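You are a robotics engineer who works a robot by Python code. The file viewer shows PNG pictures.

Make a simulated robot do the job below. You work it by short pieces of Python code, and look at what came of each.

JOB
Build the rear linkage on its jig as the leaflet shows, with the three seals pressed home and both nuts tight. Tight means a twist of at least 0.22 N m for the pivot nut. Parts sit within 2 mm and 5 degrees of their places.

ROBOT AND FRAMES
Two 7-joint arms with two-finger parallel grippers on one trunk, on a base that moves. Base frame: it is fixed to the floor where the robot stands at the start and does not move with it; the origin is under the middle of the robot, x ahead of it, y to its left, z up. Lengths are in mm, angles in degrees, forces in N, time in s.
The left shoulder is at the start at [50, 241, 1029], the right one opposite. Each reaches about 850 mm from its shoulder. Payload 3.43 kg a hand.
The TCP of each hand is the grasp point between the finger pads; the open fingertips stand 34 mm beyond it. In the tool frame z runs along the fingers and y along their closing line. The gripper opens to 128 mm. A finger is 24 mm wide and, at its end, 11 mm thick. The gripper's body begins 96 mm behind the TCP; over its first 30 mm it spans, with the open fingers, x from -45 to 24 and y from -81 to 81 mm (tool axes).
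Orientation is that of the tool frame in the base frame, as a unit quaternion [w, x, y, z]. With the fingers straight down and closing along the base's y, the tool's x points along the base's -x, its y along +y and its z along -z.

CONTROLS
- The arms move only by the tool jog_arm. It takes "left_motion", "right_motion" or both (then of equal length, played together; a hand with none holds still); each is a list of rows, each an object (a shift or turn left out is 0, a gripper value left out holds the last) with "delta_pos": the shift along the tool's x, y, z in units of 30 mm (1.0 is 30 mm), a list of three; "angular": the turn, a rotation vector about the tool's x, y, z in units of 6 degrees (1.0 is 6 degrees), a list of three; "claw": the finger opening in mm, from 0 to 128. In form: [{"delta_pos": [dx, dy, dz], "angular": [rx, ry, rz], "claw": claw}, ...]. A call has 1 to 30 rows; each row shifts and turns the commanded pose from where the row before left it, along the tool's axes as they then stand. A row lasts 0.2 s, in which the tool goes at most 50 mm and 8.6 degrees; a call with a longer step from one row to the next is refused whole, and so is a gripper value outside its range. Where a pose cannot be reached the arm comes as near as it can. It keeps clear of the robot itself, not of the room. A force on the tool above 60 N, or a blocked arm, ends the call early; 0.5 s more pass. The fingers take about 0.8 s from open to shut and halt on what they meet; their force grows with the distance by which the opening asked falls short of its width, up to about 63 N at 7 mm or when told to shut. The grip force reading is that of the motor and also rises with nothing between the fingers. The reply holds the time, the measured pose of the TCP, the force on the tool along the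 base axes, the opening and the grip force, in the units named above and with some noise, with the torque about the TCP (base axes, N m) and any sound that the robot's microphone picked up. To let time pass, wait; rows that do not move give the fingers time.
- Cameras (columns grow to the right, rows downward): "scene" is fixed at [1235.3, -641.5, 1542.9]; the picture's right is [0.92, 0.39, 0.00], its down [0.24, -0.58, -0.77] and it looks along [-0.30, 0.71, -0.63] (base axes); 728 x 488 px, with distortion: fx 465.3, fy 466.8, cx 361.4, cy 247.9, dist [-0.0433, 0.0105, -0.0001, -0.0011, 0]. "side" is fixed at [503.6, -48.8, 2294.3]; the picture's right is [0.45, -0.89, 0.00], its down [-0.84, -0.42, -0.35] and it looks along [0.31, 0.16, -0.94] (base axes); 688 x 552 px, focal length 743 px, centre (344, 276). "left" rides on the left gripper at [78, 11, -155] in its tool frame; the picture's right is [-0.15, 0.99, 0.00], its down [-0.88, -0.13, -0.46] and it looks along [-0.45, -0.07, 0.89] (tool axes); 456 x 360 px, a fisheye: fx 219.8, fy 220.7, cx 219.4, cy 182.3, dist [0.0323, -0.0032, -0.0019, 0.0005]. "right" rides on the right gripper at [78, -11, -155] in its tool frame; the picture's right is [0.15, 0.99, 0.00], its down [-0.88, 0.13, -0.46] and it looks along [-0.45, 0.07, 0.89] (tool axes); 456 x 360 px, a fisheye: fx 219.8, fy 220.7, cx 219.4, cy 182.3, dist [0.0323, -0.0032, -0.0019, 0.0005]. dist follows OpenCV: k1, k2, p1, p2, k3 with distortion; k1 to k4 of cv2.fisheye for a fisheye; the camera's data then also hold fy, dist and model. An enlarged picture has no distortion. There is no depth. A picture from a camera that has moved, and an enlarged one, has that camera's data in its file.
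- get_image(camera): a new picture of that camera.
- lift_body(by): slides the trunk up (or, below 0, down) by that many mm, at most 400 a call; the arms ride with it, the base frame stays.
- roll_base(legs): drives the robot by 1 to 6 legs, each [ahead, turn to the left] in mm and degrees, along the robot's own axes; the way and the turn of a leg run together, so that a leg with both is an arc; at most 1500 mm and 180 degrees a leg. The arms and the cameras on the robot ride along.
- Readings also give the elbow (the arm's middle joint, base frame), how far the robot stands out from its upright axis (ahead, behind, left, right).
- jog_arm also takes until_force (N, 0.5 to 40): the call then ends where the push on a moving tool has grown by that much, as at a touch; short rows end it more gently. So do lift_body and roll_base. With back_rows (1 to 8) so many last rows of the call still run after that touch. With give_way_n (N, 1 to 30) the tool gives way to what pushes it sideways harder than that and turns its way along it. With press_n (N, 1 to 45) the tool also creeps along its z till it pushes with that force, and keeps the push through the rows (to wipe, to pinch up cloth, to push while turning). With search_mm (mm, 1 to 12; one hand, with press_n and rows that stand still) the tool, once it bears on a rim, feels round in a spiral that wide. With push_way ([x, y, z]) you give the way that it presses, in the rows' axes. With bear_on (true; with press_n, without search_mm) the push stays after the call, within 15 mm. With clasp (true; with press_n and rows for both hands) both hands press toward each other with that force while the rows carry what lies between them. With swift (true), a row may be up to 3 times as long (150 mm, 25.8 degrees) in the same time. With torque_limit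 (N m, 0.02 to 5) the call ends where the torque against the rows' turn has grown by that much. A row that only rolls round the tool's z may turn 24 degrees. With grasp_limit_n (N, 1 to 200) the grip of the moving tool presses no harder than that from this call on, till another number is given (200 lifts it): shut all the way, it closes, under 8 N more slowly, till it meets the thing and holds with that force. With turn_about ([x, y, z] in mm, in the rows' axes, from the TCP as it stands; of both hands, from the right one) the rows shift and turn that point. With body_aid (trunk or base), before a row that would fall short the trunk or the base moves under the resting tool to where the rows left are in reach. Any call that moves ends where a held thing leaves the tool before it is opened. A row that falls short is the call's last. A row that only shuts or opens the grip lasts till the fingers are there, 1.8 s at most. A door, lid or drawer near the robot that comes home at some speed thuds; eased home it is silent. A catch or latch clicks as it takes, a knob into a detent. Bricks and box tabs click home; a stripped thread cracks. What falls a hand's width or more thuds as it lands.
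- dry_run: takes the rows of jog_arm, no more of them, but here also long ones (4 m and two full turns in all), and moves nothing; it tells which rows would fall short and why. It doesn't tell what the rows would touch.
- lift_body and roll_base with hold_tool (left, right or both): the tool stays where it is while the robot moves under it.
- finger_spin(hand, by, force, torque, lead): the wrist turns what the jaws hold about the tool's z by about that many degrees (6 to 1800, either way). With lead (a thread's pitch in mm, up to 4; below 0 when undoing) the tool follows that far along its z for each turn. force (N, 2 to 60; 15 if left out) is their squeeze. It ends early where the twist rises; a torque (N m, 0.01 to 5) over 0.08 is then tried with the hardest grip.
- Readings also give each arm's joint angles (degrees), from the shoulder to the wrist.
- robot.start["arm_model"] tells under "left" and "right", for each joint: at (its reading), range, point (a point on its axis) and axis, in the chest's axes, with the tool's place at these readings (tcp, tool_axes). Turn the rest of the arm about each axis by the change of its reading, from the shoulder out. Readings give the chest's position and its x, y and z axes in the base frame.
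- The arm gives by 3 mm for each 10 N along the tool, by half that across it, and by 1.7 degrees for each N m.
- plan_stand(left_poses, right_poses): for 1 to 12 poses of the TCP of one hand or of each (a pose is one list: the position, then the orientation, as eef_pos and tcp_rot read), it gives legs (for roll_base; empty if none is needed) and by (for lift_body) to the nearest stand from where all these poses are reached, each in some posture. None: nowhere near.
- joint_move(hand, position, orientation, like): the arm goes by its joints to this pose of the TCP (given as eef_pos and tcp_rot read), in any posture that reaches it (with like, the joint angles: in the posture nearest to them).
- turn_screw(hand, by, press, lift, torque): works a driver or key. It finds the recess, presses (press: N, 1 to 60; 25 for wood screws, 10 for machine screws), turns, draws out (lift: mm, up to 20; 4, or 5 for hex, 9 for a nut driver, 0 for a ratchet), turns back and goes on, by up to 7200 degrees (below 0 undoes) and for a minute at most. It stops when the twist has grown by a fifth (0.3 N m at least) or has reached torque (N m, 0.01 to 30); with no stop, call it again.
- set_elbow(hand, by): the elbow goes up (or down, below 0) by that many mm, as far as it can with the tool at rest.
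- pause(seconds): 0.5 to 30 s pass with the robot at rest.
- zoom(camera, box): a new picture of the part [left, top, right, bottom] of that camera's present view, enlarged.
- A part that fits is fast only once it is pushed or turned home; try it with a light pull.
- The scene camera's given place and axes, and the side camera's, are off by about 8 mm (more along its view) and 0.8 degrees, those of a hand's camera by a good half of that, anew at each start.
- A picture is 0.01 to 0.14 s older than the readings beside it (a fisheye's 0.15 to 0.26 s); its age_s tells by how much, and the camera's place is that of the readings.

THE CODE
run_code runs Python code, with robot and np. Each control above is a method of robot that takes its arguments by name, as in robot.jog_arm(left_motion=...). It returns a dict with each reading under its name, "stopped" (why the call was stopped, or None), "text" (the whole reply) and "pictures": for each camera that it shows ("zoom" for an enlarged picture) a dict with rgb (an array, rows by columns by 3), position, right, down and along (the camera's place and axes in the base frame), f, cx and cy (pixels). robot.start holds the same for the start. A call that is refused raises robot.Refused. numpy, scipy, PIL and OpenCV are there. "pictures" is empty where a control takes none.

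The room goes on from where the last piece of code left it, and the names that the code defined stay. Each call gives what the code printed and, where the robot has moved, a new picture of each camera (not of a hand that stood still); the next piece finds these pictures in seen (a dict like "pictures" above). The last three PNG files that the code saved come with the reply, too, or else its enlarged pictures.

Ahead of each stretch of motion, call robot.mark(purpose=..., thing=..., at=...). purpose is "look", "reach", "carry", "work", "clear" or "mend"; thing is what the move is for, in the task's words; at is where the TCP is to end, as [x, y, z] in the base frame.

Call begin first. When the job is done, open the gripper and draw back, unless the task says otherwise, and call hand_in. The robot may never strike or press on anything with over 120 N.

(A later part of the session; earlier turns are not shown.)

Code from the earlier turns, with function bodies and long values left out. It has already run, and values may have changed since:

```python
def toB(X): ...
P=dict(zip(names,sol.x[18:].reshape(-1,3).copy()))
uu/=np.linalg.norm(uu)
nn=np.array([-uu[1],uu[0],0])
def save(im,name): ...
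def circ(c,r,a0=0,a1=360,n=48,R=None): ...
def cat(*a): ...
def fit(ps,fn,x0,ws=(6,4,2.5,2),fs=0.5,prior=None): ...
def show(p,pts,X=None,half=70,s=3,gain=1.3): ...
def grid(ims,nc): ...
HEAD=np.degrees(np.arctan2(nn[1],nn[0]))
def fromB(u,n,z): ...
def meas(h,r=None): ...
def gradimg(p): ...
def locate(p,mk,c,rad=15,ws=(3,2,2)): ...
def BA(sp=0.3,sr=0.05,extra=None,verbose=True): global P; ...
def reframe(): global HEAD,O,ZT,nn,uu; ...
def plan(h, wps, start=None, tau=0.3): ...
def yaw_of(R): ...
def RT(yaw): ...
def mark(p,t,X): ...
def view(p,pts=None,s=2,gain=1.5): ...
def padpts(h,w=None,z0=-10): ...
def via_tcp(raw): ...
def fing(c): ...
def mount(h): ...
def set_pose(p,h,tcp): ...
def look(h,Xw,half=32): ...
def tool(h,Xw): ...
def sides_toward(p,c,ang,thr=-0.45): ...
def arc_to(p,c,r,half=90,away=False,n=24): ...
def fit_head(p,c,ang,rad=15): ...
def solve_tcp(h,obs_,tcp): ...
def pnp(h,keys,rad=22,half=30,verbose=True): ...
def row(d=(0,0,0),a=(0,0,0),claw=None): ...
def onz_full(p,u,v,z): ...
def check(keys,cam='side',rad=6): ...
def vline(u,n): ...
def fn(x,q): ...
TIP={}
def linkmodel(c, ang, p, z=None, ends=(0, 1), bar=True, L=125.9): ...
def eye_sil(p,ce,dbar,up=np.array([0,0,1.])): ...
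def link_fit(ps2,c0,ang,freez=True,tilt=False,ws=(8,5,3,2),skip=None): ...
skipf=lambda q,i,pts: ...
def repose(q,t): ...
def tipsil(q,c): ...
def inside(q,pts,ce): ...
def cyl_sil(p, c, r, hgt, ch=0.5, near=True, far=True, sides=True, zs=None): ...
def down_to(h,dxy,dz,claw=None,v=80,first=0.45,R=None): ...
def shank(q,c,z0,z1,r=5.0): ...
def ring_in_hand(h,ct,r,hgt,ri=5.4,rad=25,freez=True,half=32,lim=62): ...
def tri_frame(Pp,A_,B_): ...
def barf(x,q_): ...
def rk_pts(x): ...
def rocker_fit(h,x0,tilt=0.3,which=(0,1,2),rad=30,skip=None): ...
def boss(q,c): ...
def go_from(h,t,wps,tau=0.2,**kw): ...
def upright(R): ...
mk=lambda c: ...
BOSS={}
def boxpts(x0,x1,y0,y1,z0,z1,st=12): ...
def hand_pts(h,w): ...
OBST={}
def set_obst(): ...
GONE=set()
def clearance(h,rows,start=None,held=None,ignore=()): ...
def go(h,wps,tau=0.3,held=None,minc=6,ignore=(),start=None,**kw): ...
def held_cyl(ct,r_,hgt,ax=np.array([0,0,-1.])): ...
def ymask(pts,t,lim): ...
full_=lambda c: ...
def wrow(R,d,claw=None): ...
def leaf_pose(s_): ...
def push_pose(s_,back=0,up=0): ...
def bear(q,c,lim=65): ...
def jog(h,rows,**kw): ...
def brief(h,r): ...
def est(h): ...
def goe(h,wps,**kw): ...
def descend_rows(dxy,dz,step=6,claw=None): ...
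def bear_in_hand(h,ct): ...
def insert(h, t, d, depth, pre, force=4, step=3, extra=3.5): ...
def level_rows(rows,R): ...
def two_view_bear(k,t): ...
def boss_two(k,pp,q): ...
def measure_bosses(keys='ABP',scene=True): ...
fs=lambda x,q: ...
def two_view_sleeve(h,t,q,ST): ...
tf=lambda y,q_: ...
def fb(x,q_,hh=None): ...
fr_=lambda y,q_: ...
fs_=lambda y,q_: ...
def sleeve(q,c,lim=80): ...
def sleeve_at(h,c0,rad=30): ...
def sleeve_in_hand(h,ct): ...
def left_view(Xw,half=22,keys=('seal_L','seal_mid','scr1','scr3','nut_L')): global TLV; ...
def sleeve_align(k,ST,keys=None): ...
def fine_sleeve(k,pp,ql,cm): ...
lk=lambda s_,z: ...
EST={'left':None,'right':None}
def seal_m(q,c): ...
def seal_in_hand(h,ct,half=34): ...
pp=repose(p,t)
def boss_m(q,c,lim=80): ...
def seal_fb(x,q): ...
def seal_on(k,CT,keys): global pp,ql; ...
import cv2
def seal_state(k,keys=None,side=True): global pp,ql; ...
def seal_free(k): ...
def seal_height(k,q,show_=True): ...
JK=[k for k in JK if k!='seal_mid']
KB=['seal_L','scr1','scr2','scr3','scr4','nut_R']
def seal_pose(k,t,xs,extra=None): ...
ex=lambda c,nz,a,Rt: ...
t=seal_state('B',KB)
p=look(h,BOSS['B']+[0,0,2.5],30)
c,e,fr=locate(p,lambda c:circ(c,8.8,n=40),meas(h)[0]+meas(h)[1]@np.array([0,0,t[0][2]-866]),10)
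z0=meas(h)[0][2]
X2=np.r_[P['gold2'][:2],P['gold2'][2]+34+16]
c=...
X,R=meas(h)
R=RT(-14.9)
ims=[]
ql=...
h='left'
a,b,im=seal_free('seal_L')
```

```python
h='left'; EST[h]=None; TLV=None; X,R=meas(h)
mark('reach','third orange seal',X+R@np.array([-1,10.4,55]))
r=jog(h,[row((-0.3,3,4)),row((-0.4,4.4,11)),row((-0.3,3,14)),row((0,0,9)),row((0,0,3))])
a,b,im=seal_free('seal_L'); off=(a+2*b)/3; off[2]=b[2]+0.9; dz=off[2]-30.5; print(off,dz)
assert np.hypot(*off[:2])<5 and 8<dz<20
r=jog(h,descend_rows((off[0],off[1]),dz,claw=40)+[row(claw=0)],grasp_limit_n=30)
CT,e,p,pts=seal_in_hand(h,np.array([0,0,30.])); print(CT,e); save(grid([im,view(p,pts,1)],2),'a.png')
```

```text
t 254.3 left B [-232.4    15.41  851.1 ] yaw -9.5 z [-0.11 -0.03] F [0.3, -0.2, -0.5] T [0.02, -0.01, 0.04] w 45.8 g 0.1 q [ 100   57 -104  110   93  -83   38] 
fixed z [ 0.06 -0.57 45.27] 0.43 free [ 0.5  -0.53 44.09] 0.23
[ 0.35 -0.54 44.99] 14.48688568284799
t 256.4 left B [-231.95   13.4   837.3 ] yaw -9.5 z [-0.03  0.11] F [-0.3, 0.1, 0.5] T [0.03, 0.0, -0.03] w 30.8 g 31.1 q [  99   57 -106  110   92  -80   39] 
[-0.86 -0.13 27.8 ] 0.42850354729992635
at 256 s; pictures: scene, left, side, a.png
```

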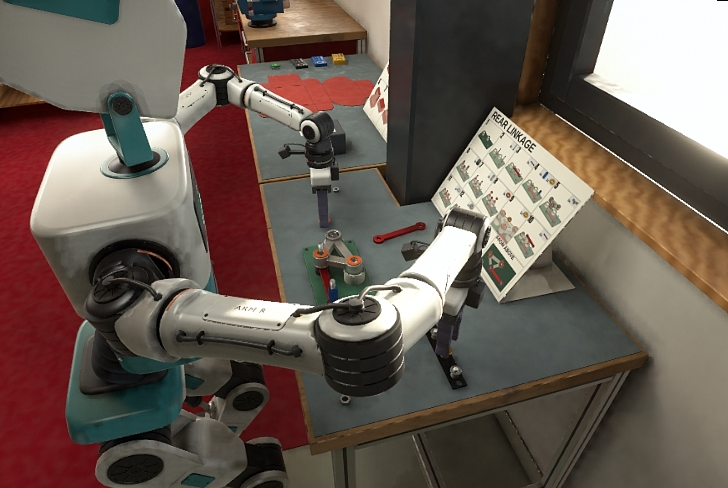

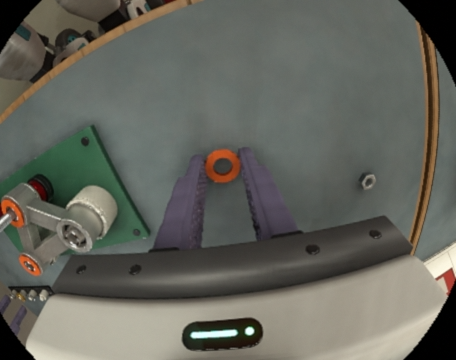

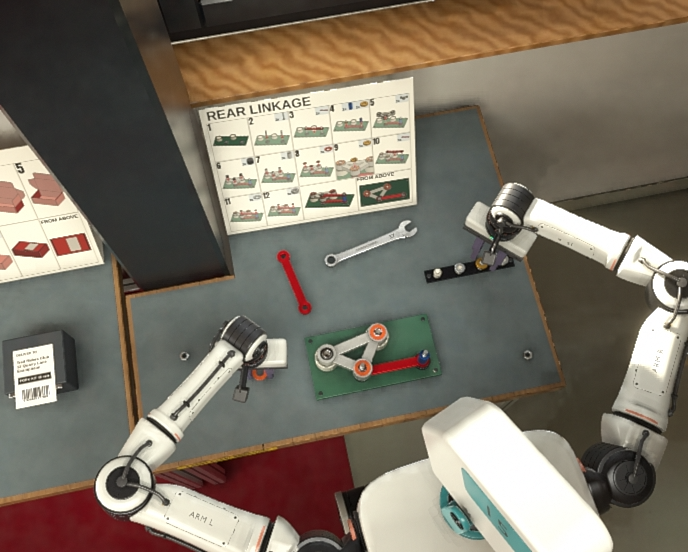

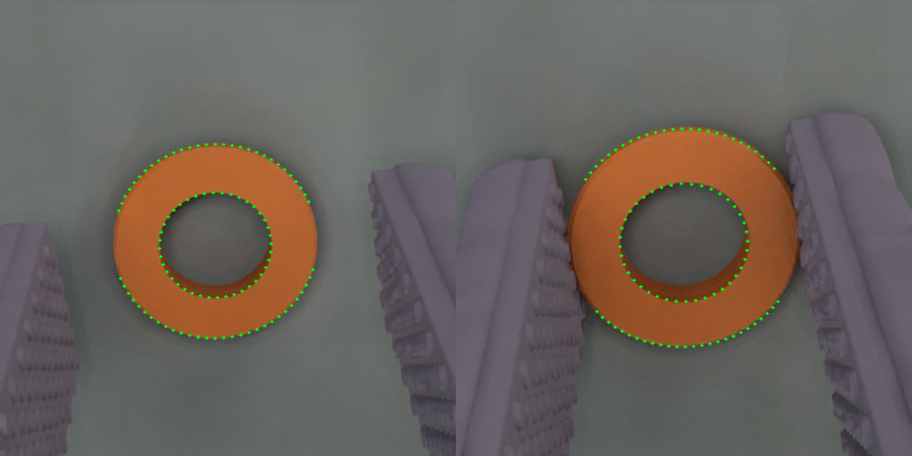

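```python
JK=[k for k in JK if k!='seal_L']; CT=np.array([-1.3,-0.1,29.0])
X,R=est(h); R2=RT(-9.5); X2=np.r_[BOSS['A'][:2],0]-R2@CT; X2[2]=906
mark('carry','third orange seal',np.r_[X2[:2],898])
r=goe(h,[dict(X=X+[0,0,60],R=R,v=140),dict(X=X2-uu*22+[0,0,30],R=R2,v=170),dict(X=X2+[0,0,12],R=R2,v=70),dict(X=X2,R=R2,v=50)],held=held_cyl(CT,16,6),minc=3)
KA=['scr1','scr3','scr4','scr2','nut_L']
def seal_on2(k,CT,keys):
    global pp
    t,ims=pnp(h,keys); CT2,e,p,pts=seal_in_hand(h,CT); pp=repose(p,t); cm=t[0]+t[1]@CT
    x,bot,s,cb=seal_pose(k,t,cm,None)
    s2,e2,fr=locate(pp,lambda c:arc_to(pp,c,5.9,120,True,30),np.r_[BOSS[k][:2],865.7],5); print('sleeve inner',toB(s2),round(e2,2))
    save(show(pp,np.vstack([circ(s2,5.9,n=30)[0],circ(s2-[0,0,.5],8.45,n=30)[0],circ(bot,8.8,n=30)[0]]),x[:3],100,4,1.5),'b.png')
    print('offset in tool',t[1].T@(s2-bot),t[1].T@(s-bot),t[1].T@(cb-bot))
    return t,x,bot,s2
t,x,bot,s2=seal_on2('A',CT,KA)
```

```text
clear {'bench': (2.5, 0), 'bossA': (7.5, 12), 'bossP': (29.6, 12)}
t 259.0 left B [-95.87   9.64 904.6 ] yaw -9.5 z [-0.03  0.11] F [-0.1, 0.5, -0.1] T [0.01, -0.03, 0.0] w 30.5 g 30.3 q [ 105   37 -100  110  101  -85   58] 
pnp 4 [809.   138.3  905.31] d [-0.5  -1.2   0.71  0.12  0.23  0.16] sd [0.26 0.12 0.11 0.06 0.1  0.03] max px 0.9 z [ -0.26   0.23 -57.3 ]
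top [-95.52   8.33 880.11] tilt 1.8 0.28 tool [ 0.16  0.1  25.2 ] 
bottom [-95.55   8.14 874.21] sleeve [-92.84  10.83 865.4 ] 0.04 bore [-93.4   10.33 862.5 ] 0.25
sleeve inner [-93.08   9.82 865.7 ] 0.38
offset in tool [-2.07 -2.21  8.5 ] [-3.11 -2.29  8.79] [-2.53 -1.83 11.7 ]
at 259 s; pictures: scene, left, side, a.png, b.png
```

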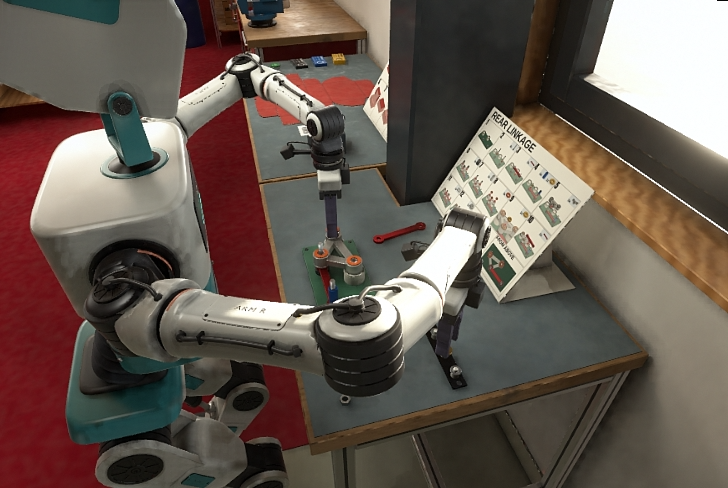

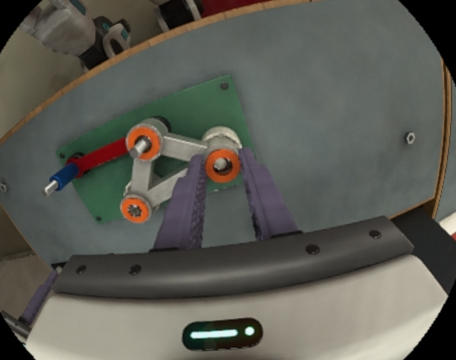

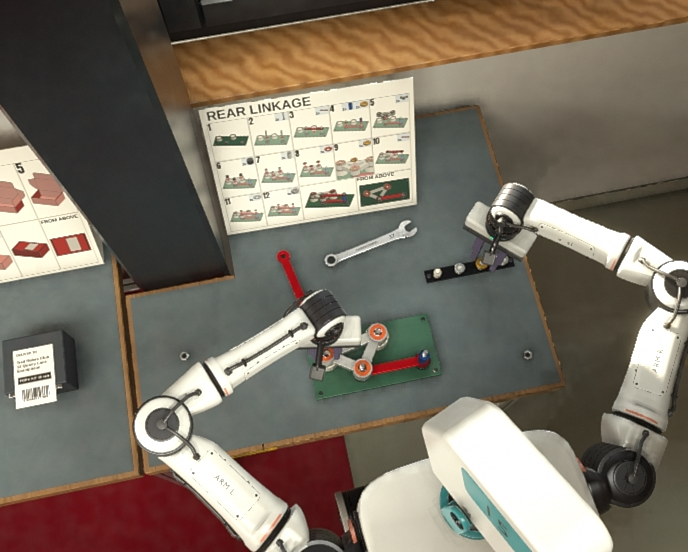

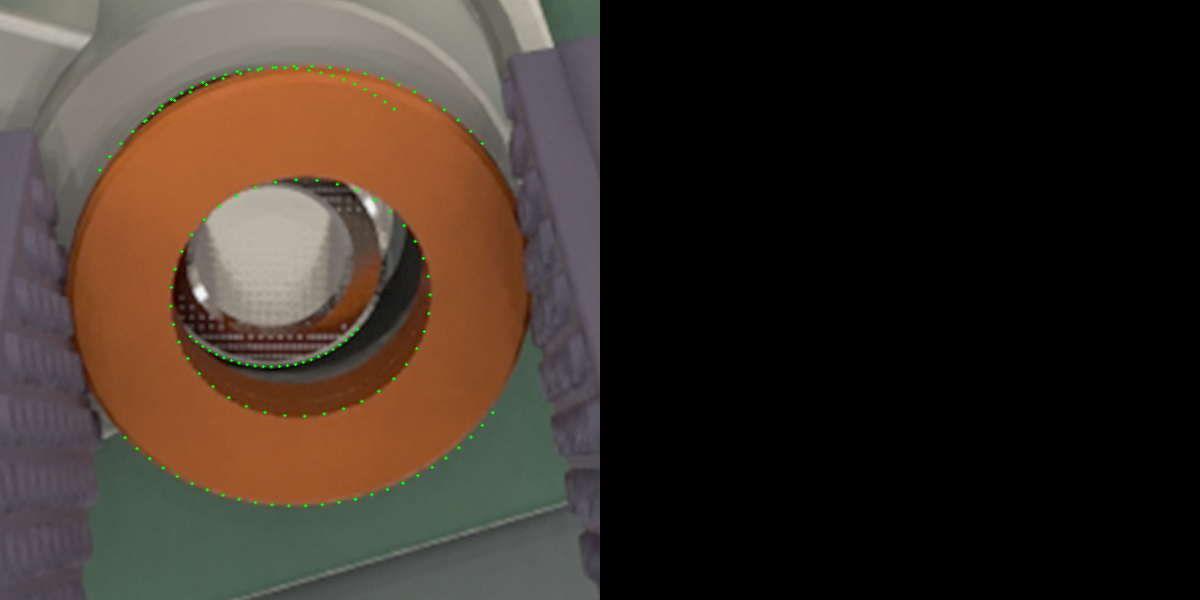

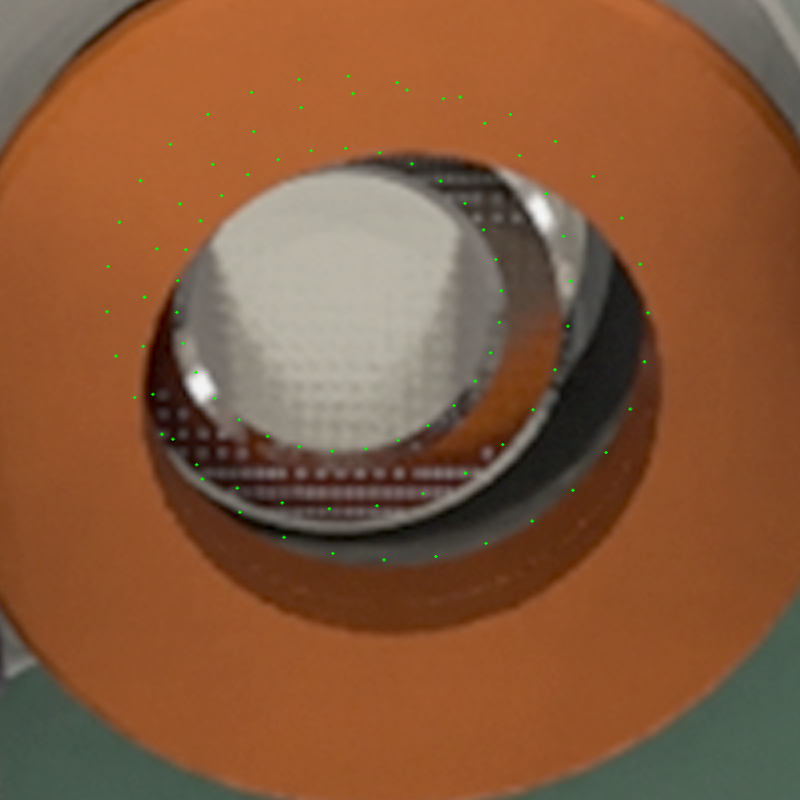

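```python
r=jog(h,[row((-1.9,-2.15,2.0)),row((0,0,2.0)),row((0,0,1.0))],until_force=4)
CT=np.array([-0.75,0,27.3]); t,x,bot,s2=seal_on2('A',CT,KA)
```

```text
t 259.8 left B [-92.2   10.56 899.9 ] yaw -9.5 z [-0.03  0.11] F [-0.5, 0.5, 2.3] T [0.03, 0.02, 0.01] w 30.5 g 30.5 q [ 104   36 -100  109  100  -85   58] 
pnp 4 [811.9  136.69 900.05] d [-0.6  -0.51  0.15  0.12  0.23  0.16] sd [0.17 0.1  0.09 0.05 0.09 0.02] max px 0.6 z [ -0.26   0.23 -57.3 ]
top [-92.46   9.67 874.78] tilt 2.1 0.39 tool [ 0.1   0.12 25.28] 
bottom [-92.49   9.46 868.88] sleeve [-92.8   10.61 865.4 ] 0.13 bore [-93.05  10.16 862.5 ] 0.17
sleeve inner [-93.11   9.63 865.7 ] 0.42
offset in tool [-0.07  0.62  3.19] [-1.09  0.47  3.48] [-0.61  0.63  6.39]
at 260 s; pictures: scene, left, side, a.png, b.png
```

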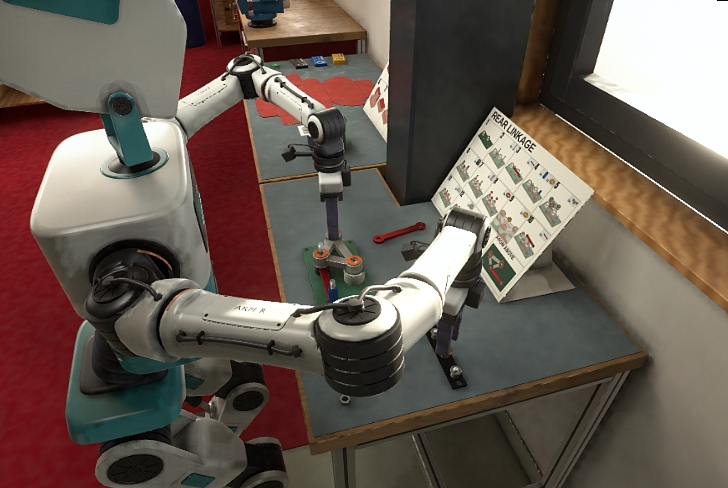

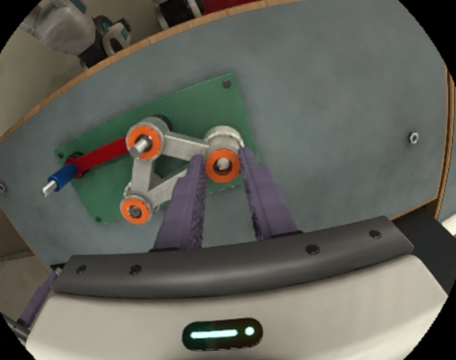

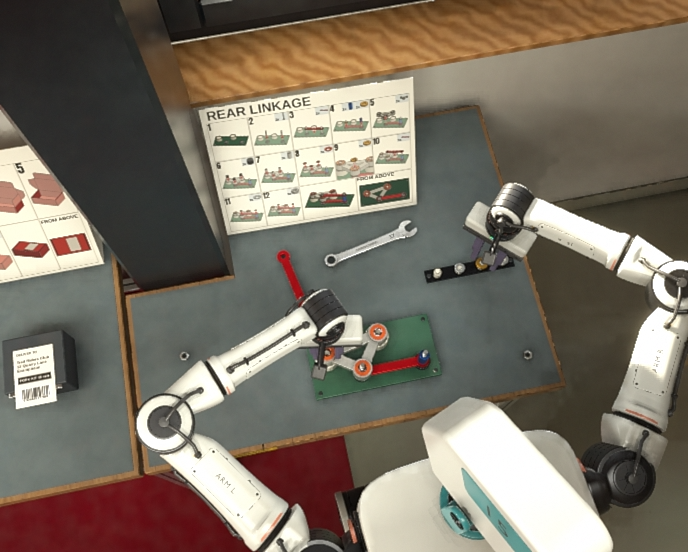

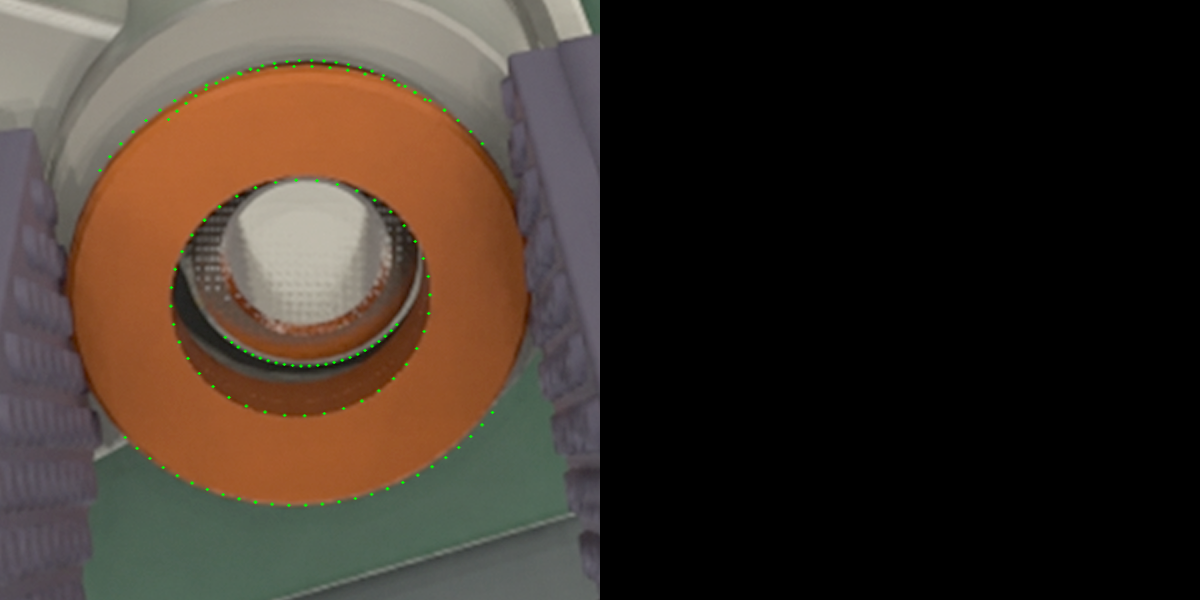

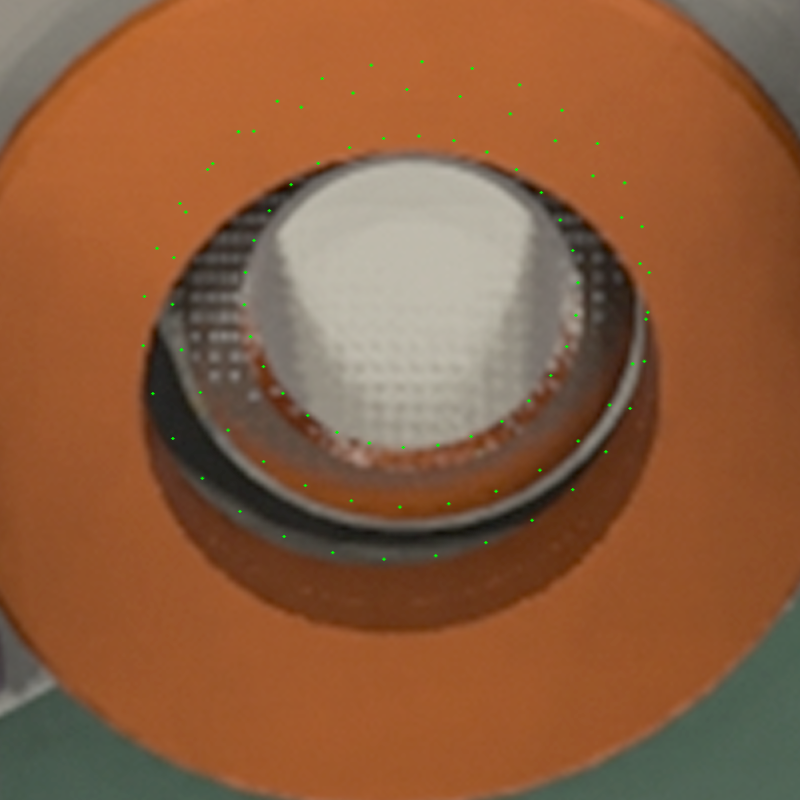

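```python
z0=meas(h)[0][2]
rows=[row((0.4,0.55,0.1)),row((0,0,0.6))]+[row((0,0,1.1))]*6
r=jog(h,rows,until_force=8); print('down',z0-meas(h)[0][2])
t,x,bot,s2=seal_on2('A',CT,KA)
```

```text
t 261.8 left B [-92.81  10.92 897.2 ] yaw -9.4 z [-0.25  0.05] F [-1.8, -0.1, 0.1] T [0.0, 0.09, 0.02] w 30.5 g 30.5 q [ 104   36 -100  109  100  -85   58] STOP
  > stopped in row 7 (
down 2.699999999999932
pnp 3 [812.04 137.38 895.83] d [-0.36 -0.52 -1.37  0.12  0.12  0.02] sd [0.41 0.19 0.12 0.12 0.26 0.04] max px 0.8 z [ -0.37   0.18 -57.3 ]
top [-92.83  10.6  869.39] tilt 0.1 0.35 tool [-0.37  0.09 26.44] 
bottom [-92.83  10.59 863.49] sleeve [-92.7   11.01 865.4 ] 0.14 bore [-93.96   9.66 862.5 ] 0.4
sleeve inner [-92.85  10.06 865.7 ] 0.42
offset in tool [ 0.54 -0.05 -2.21] [-0.43 -0.05 -1.92] [1.1  0.96 1.  ]
at 262 s; pictures: scene, left, side, a.png, b.png
```

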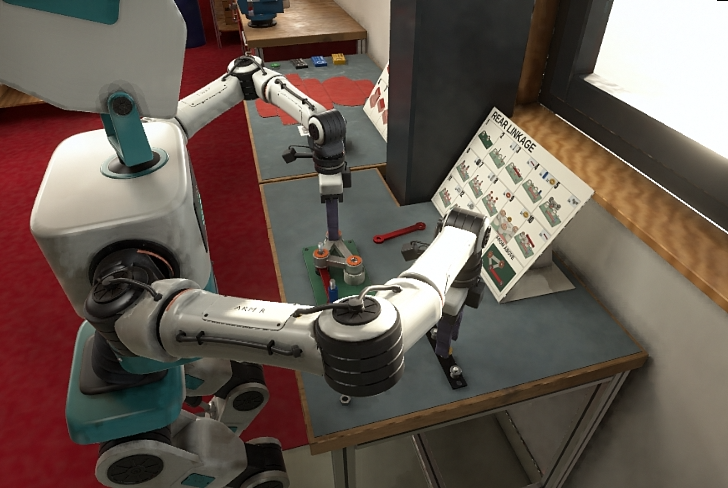

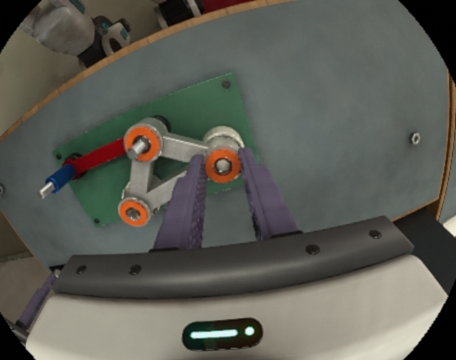

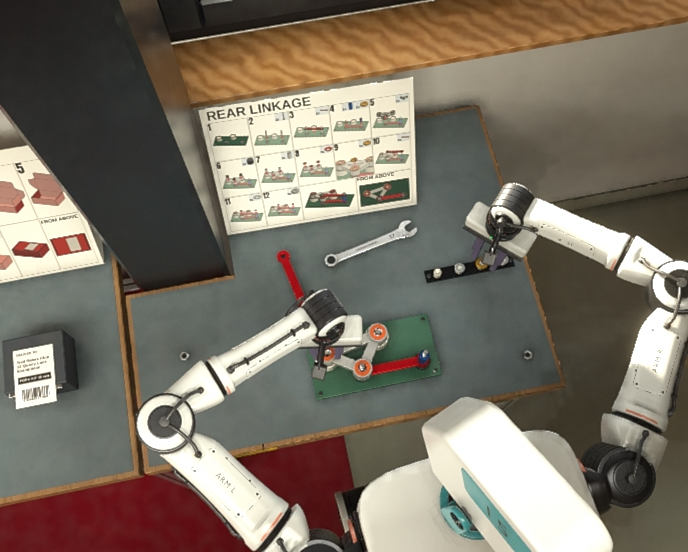

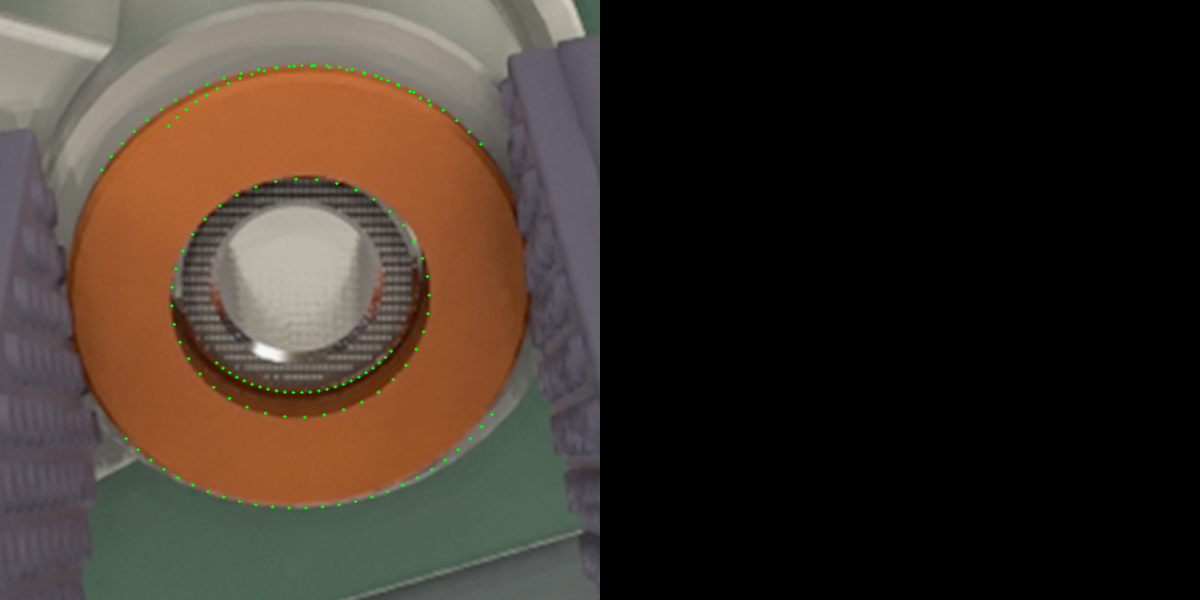

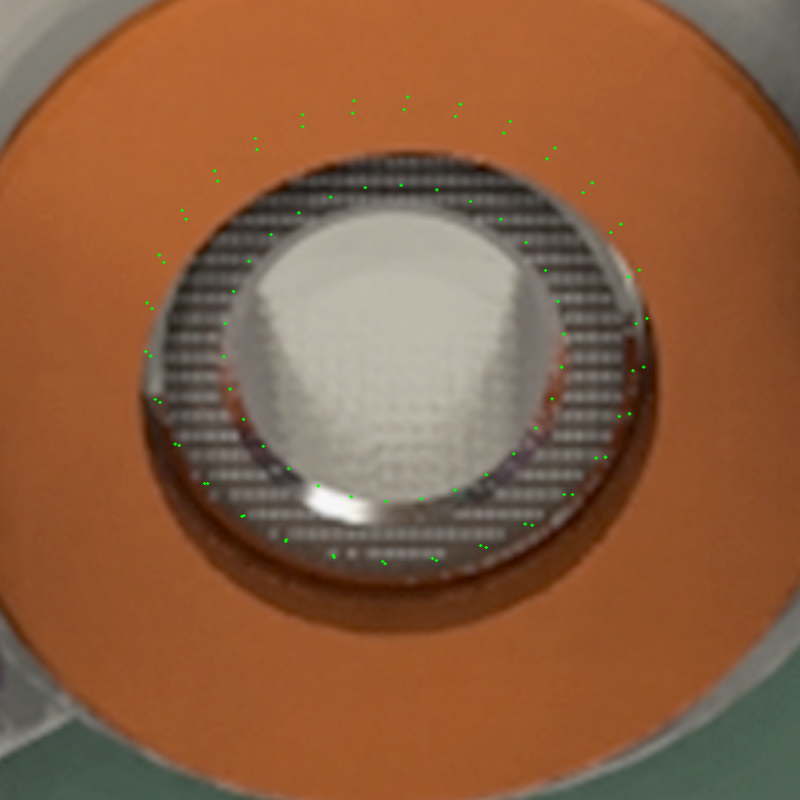

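```python
X,R=meas(h); mark('work','third orange seal',X+[0,0,2])
r=jog(h,[row(claw=37),row((-0.4,0,-5.5)),row((-0.3,0,-4))]+[row(claw=20.5)],grasp_limit_n=200)
t,_=pnp(h,KA)
p=look(h,BOSS['A']+[0,0,2.5],30); c,e,fr=locate(p,lambda c:circ(c,8.8,n=40),meas(h)[0]+meas(h)[1]@np.array([0,0,t[0][2]-868]),12); print('centre in tool',tool(h,c),e)
save(view(p,circ(c,8.8,n=40)[0],1.5),'a.png')
```

```text
t 264.0 left B [-91.7   11.83 906.9 ] yaw -9.4 z [-0.14  0.08] F [-0.1, -0.8, -0.1] T [-0.02, 0.01, 0.03] w 20.5 g 0.1 q [104  36 -99 109 101 -86  58] 
pnp 4 [812.6  137.14 905.17] d [-1.2  -0.46 -1.73  0.17  0.14  0.03] sd [0.17 0.11 0.1  0.05 0.09 0.02] max px 0.3 z [ -0.28   0.26 -57.3 ]
centre in tool [ 0.79  0.36 37.18] 0.4433598764389916
at 264 s; pictures: scene, left, side, a.png
```

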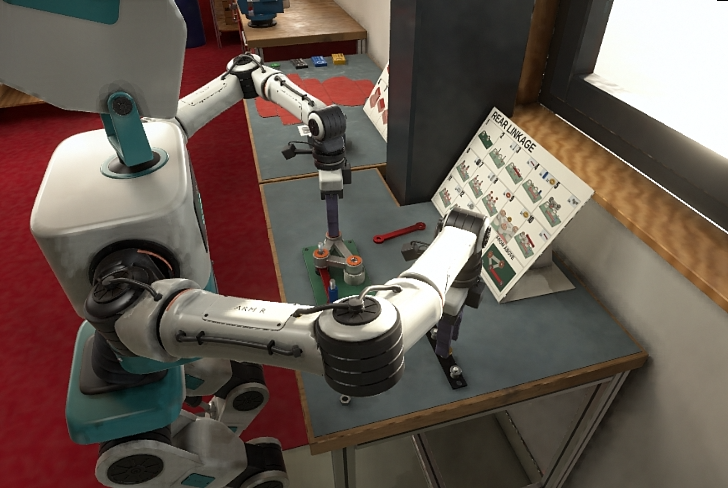

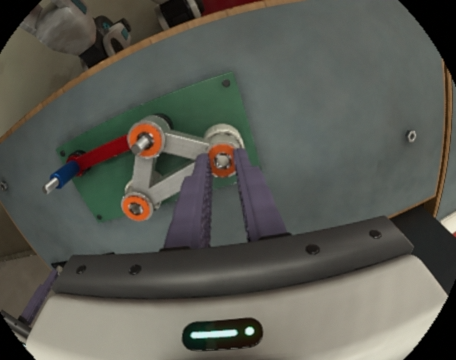

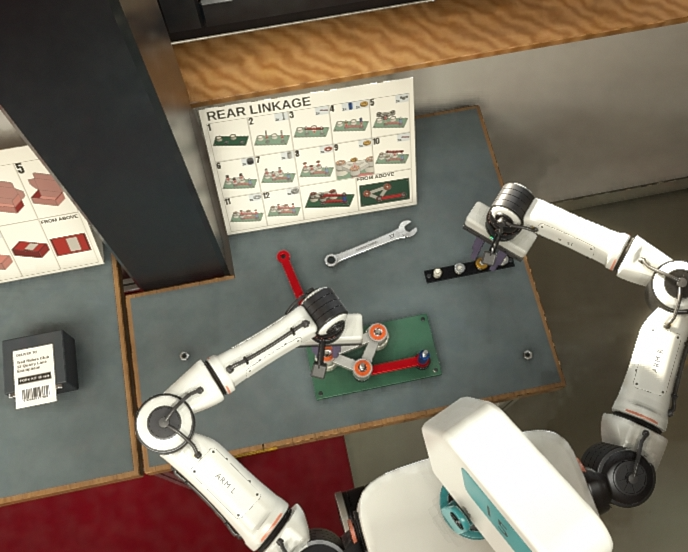

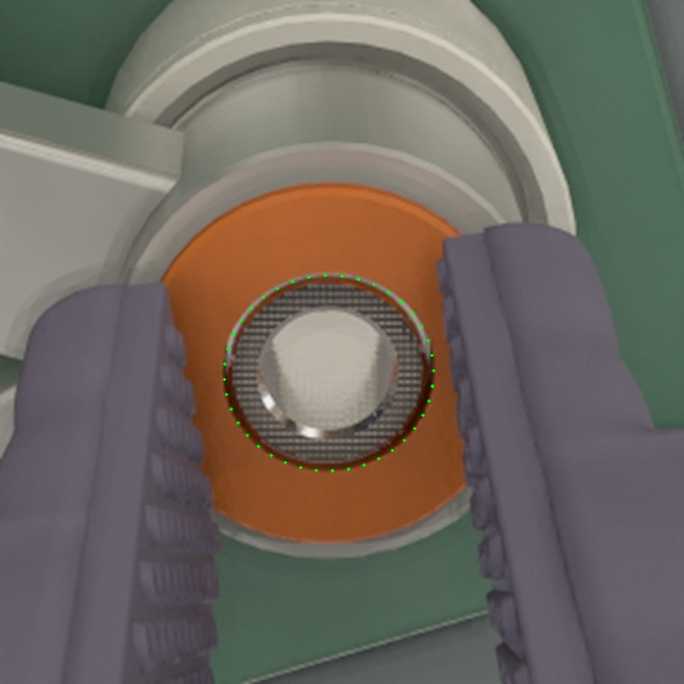

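```python
z0=meas(h)[0][2]
r=jog(h,[row((0,0.4,3))]+[row()]*7,press_n=35); print('down',z0-meas(h)[0][2])
print(toB(P['linkR_n']) if 'linkR_n' in P else [k for k in P if 'link' in k])
```

```text
t 265.8 left B [-92.87  11.48 900.5 ] yaw -9.4 z [0.19 0.17] F [-6.0, 0.9, 33.9] T [-0.09, 0.17, -0.04] w 20.5 g 0.1 q [ 103   36 -100  109   99  -85   58] 
  > heard: snap
down 6.399999999999977
[-117.65  131.33  806.86]
at 266 s; pictures: scene, left, side
```

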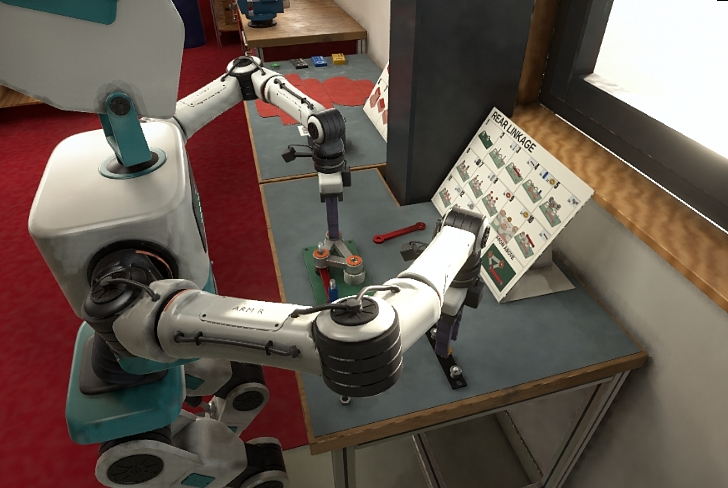

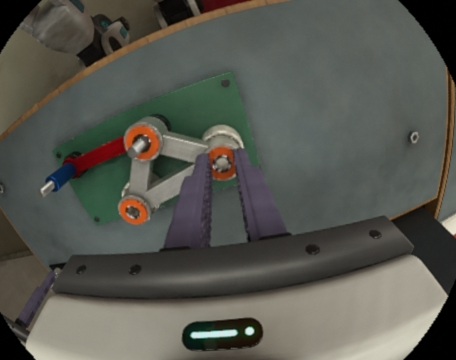

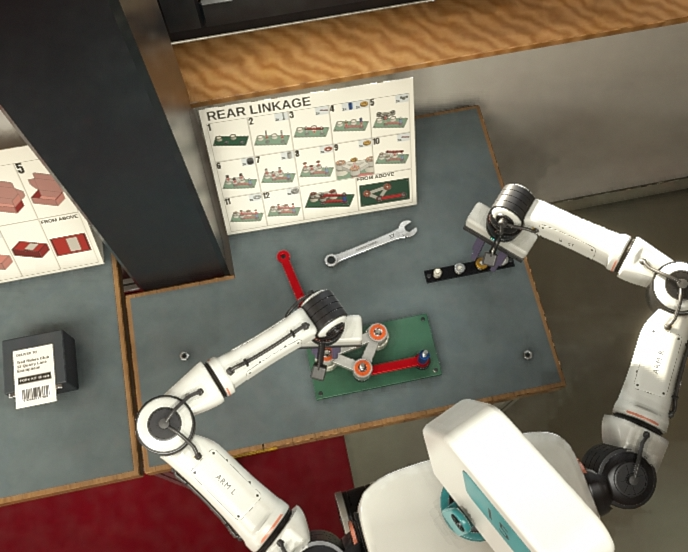

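```python
pn,pf=P['linkR_n'],P['linkR_f']; dv=(pf-pn)/np.linalg.norm(pf-pn); yl=np.degrees(np.arctan2(dv[1],dv[0]))-HEAD; print(yl)
X,R=meas(h); R=RT(-9.4); EST[h]=(X-[0,0,15],R)
G=pn+dv*60; X2=np.r_[G[:2],856]
mark('clear','third orange seal',X+[0,0,35])
wps=[dict(X=X+[0,0,35],R=R,v=120),dict(X=X2-nn*50+[0,0,62],R=RT(yl-4),v=200,claw=32),dict(X=X2+[0,0,25],R=RT(yl),v=160,claw=36),dict(X=X2,R=RT(yl),v=80)]
rows,c=plan(h,wps,start=EST[h]); print(clearance(h,rows,EST[h],None,()),robot.dry_run(left_motion=rows[:30])['text'][:300])
```

```text
11.136559709975643
{'bench': (22.6, 12), 'bossA': (0.0, 0), 'bossP': (33.4, 0)} every row is in reach
at 266 s; pictures: scene, side
```

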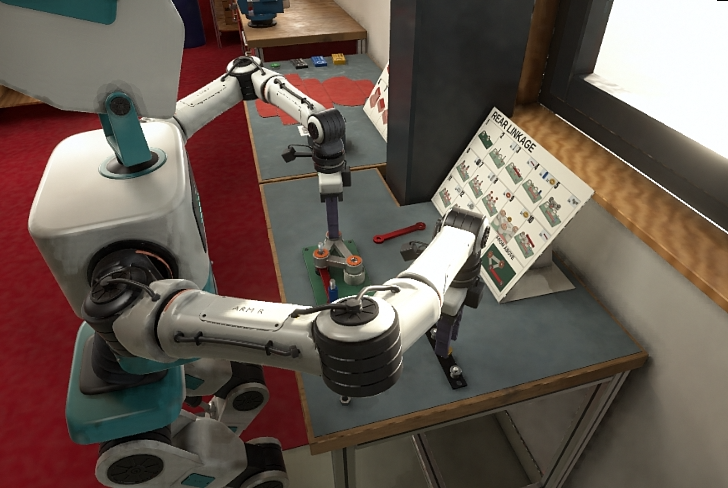

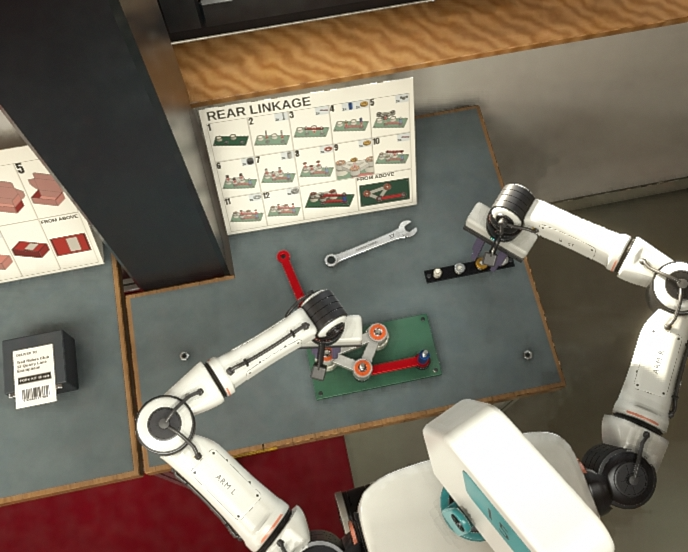

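```python
mark('reach','upper red link',X2)
r=go(h,wps,start=EST[h],ignore=('bossA',)); EST[h]=None
h='right'
p=look(h,P['gold2'],32)
def wash_m(q,c,ro,ri,hg,lim=75): return cat(arc_to(q,c-[0,0,0.4],ro,lim,True,26),arc_to(q,c-[0,0,hg-0.4],ro,lim,False,26))
c,e,fr=locate(p,lambda c:wash_m(p,c,12.5,5.4,4.9),P['gold2'],25); x,e2,n=fit(p,lambda x,q:wash_m(q,x,12.5,5.4,4.9),c,ws=(3,2,2))
print('fixed',tool(h,c),e,'free',tool(h,x),e2)
t,ims=pnp(h,['gold2','wash1','nut_R','scr2']); print(t[1].T@(P['gold2']-t[0]))
save(grid([view(p,wash_m(p,x,12.5,5.4,4.9)[0],1)]+ims[1:],2),'a.png')
```

```text
clear {'bench': (22.6, 12), 'bossP': (33.4, 0)}
t 268.5 left B [-128.82  191.49  853.9 ] yaw 11.1 z [ 0.1  -0.21] F [-0.6, 0.2, 0.7] T [0.0, 0.02, 0.02] w 35.9 g 0.1 q [  94   18 -101   56   99  -84   44] 
fixed [ 1.68  2.46 48.47] 0.37721955879341634 free [ 2.42  2.48 46.5 ] 0.19541053212075032
pnp 3 [1147.63  -64.4   870.71] d [ 1.83 -2.4  -0.89 -0.18  0.17  0.06] sd [0.24 0.18 0.32 0.18 0.23 0.04] max px 0.1 z [ -0.15   0.16 -57.3 ]
[ 2.25  2.43 47.57]
at 269 s; pictures: scene, left, side, a.png
```

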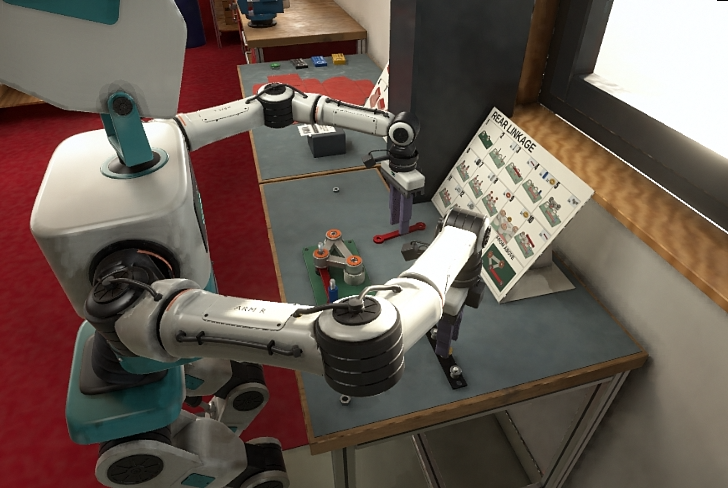

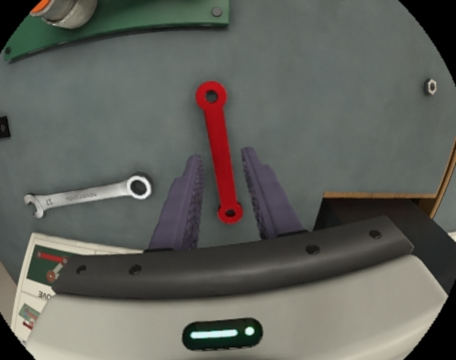

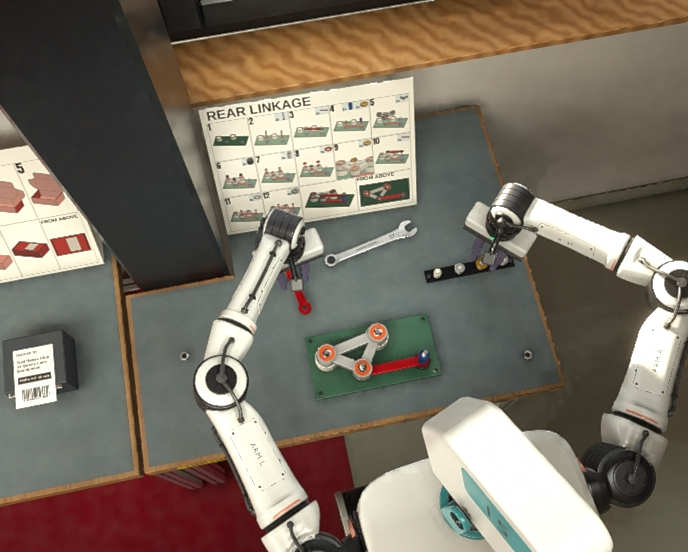

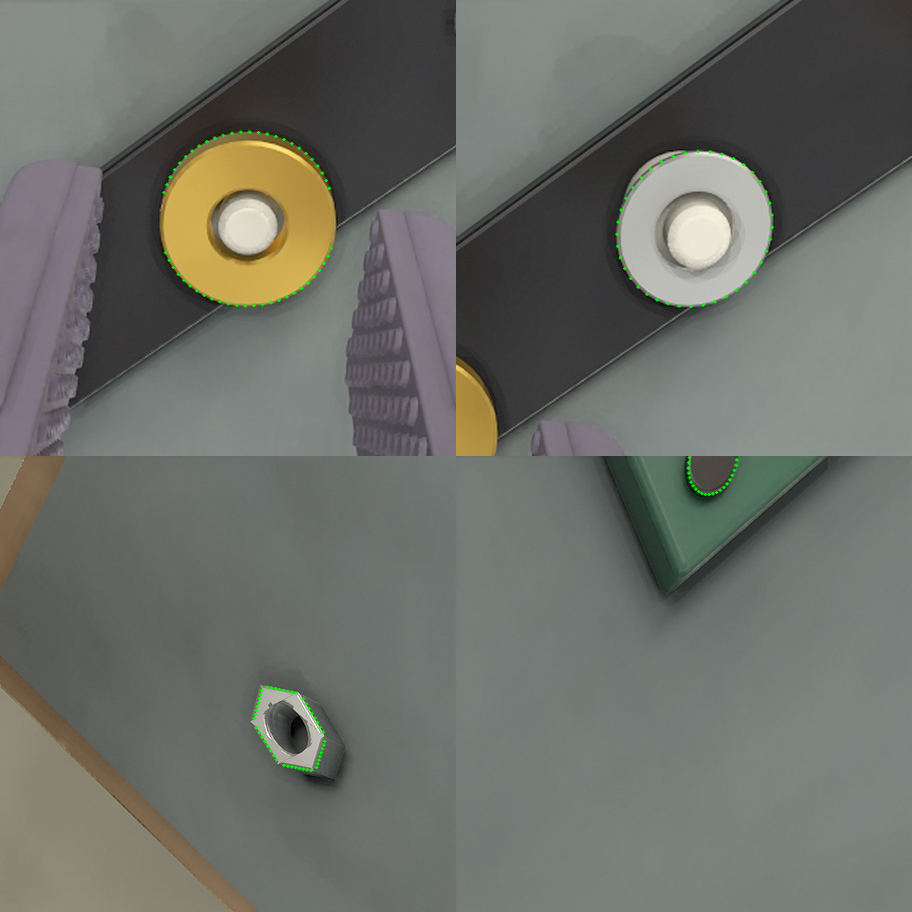

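```python
h='right'; EST[h]=None; X,R=meas(h); mark('reach','second brass washer',X+R@np.array([2,2.5,18]))
r=jog(h,descend_rows((1.8,2.45),18.0,claw=33)+[row(claw=0)],grasp_limit_n=30)
CT,e,p,pts=ring_in_hand(h,np.array([0,0,29.2]),12.5,4.9); print(CT,e); save(view(p,pts,1.5),'a.png')
```

```text
t 271.3 right B [268.23 148.9  853.  ] yaw -45.0 z [0.01 0.23] F [1.2, 0.3, -0.3] T [-0.01, -0.01, -0.02] w 24.1 g 27.9 q [ 101   40 -109   85  -80   79  -88] 
[ 0.99 -0.2  27.78] 0.22764098948338796
at 271 s; pictures: scene, right, side, a.png
```

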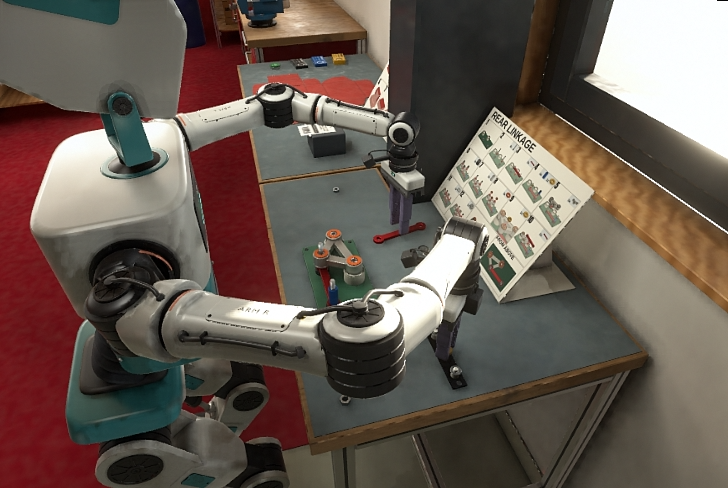

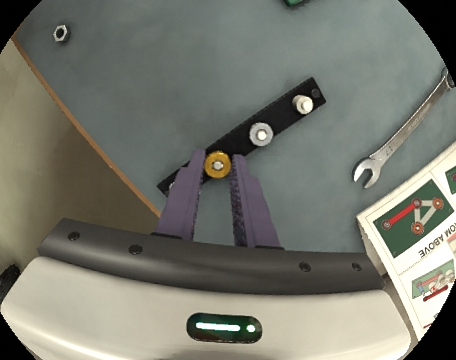

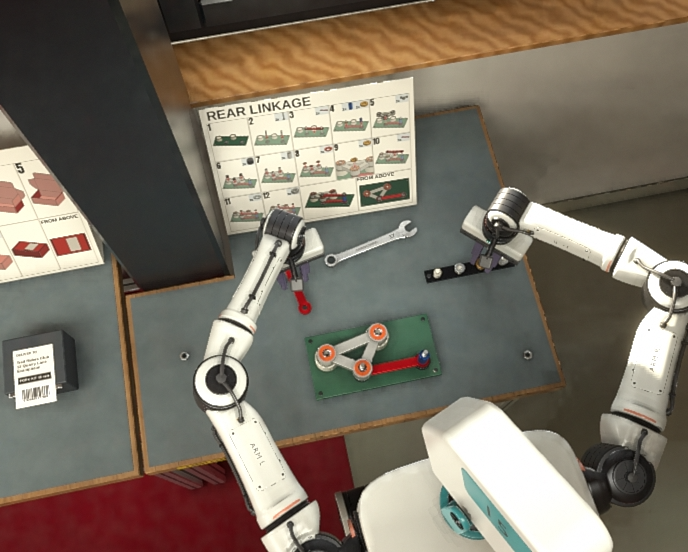

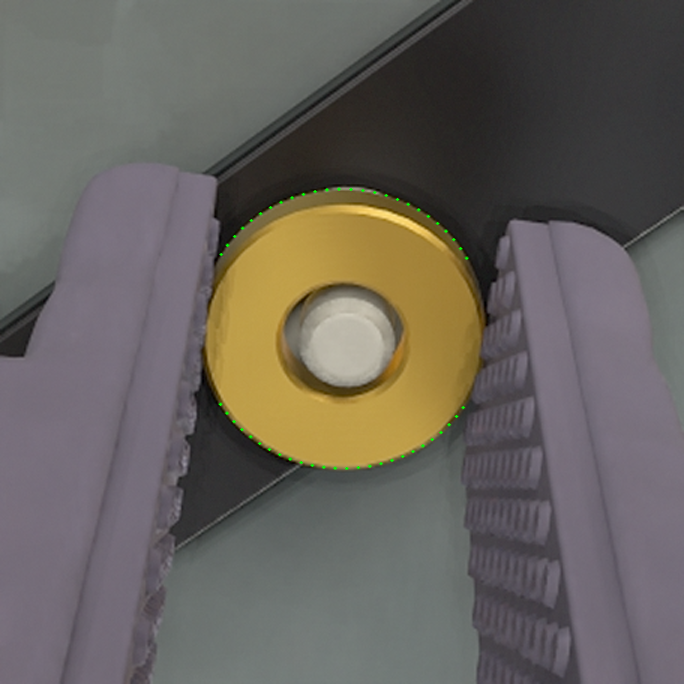

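```python
for k in 'ABP': P['seal_'+k]=np.r_[BOSS[k][:2],866.0]
for k in 'ABP': OBST['boss'+k]=OBST['boss'+k][:3]+(866,)
CT=np.array([0.7,-0.2,28.5]); GONE.add('gold2'); set_obst()
X,R=est(h); R2=RT(-45); X2=np.r_[TIP['sockP'][:2],0]-R2@CT; X2[2]=933
mark('carry','second brass washer',np.r_[X2[:2],900])
r=goe(h,[dict(X=X+[0,0,16],R=R,v=60),dict(X=X+[0,0,70],R=R,v=160),dict(X=fromB(120,60,955),R=R2,v=220),dict(X=X2+uu*18+nn*12+[0,0,20],R=R2,v=180),dict(X=X2+[0,0,8],R=R2,v=60),dict(X=X2,R=R2,v=50)],held=held_cyl(CT,12.5,5),minc=3)
KJ=['seal_A','seal_B','scr1','scr2','scr3','scr4']
def washer_on(k,CT,ro,hg,keys,half=26):
    global pp
    t,ims=pnp(h,keys); cm=t[0]+t[1]@CT; p=look(h,meas(h)[0]+meas(h)[1]@CT,half); pp=repose(p,t)
    c,e,fr=locate(pp,lambda c:wash_m(pp,c,ro,0,hg,58),cm,8)
    xf,e2,n=fit(pp,lambda x,q:wash_m(q,x,ro,0,hg,58),c,ws=(3,2,2))
    print('washer',toB(c),round(e,2),'free in tool',t[1].T@(xf-t[0]),'\ntip known',toB(TIP[k]),'offset tool',t[1].T@(TIP[k]-c+[0,0,hg]))
    save(grid([show(pp,np.vstack([wash_m(pp,c,ro,0,hg,58)[0],circ(TIP[k],3.9,n=24)[0],circ(c-[0,0,hg],5.35,n=24)[0]]),c,130,3,1.5)]+[cv2.resize(grid(ims,3),None,fx=0.57,fy=0.57)],2),'a.png')
    return t,c
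t,c=washer_on('sockP',CT,12.5,4.9,KJ)
```

```text
clear {'bench': (19.9, 0), 'wash1': (12.0, 2), 'wash2': (16.5, 2), 'boltP': (6.4, 18)}
t 275.1 right B [-29.75 -31.89 934.8 ] yaw -45.0 z [-0.1   0.24] F [0.2, -0.1, 0.3] T [0.02, 0.02, 0.0] w 24.0 g 27.4 q [111   1 -99  93 -69  81 -42] 
pnp 5 [816.82  61.31 933.47] d [-1.28 -0.59 -1.33 -0.4  -0.14 -0.03] sd [0.17 0.2  0.23 0.06 0.1  0.1 ] max px 1.8 z [  0.04  -0.17 -57.3 ]
washer [-30.4  -33.84 904.97] 0.26 free in tool [ 0.78 -0.14 28.18] 
tip known [-30.44 -33.13 893.2 ] offset tool [-0.47  0.55  6.87]
at 275 s; pictures: scene, right, side, a.png
```

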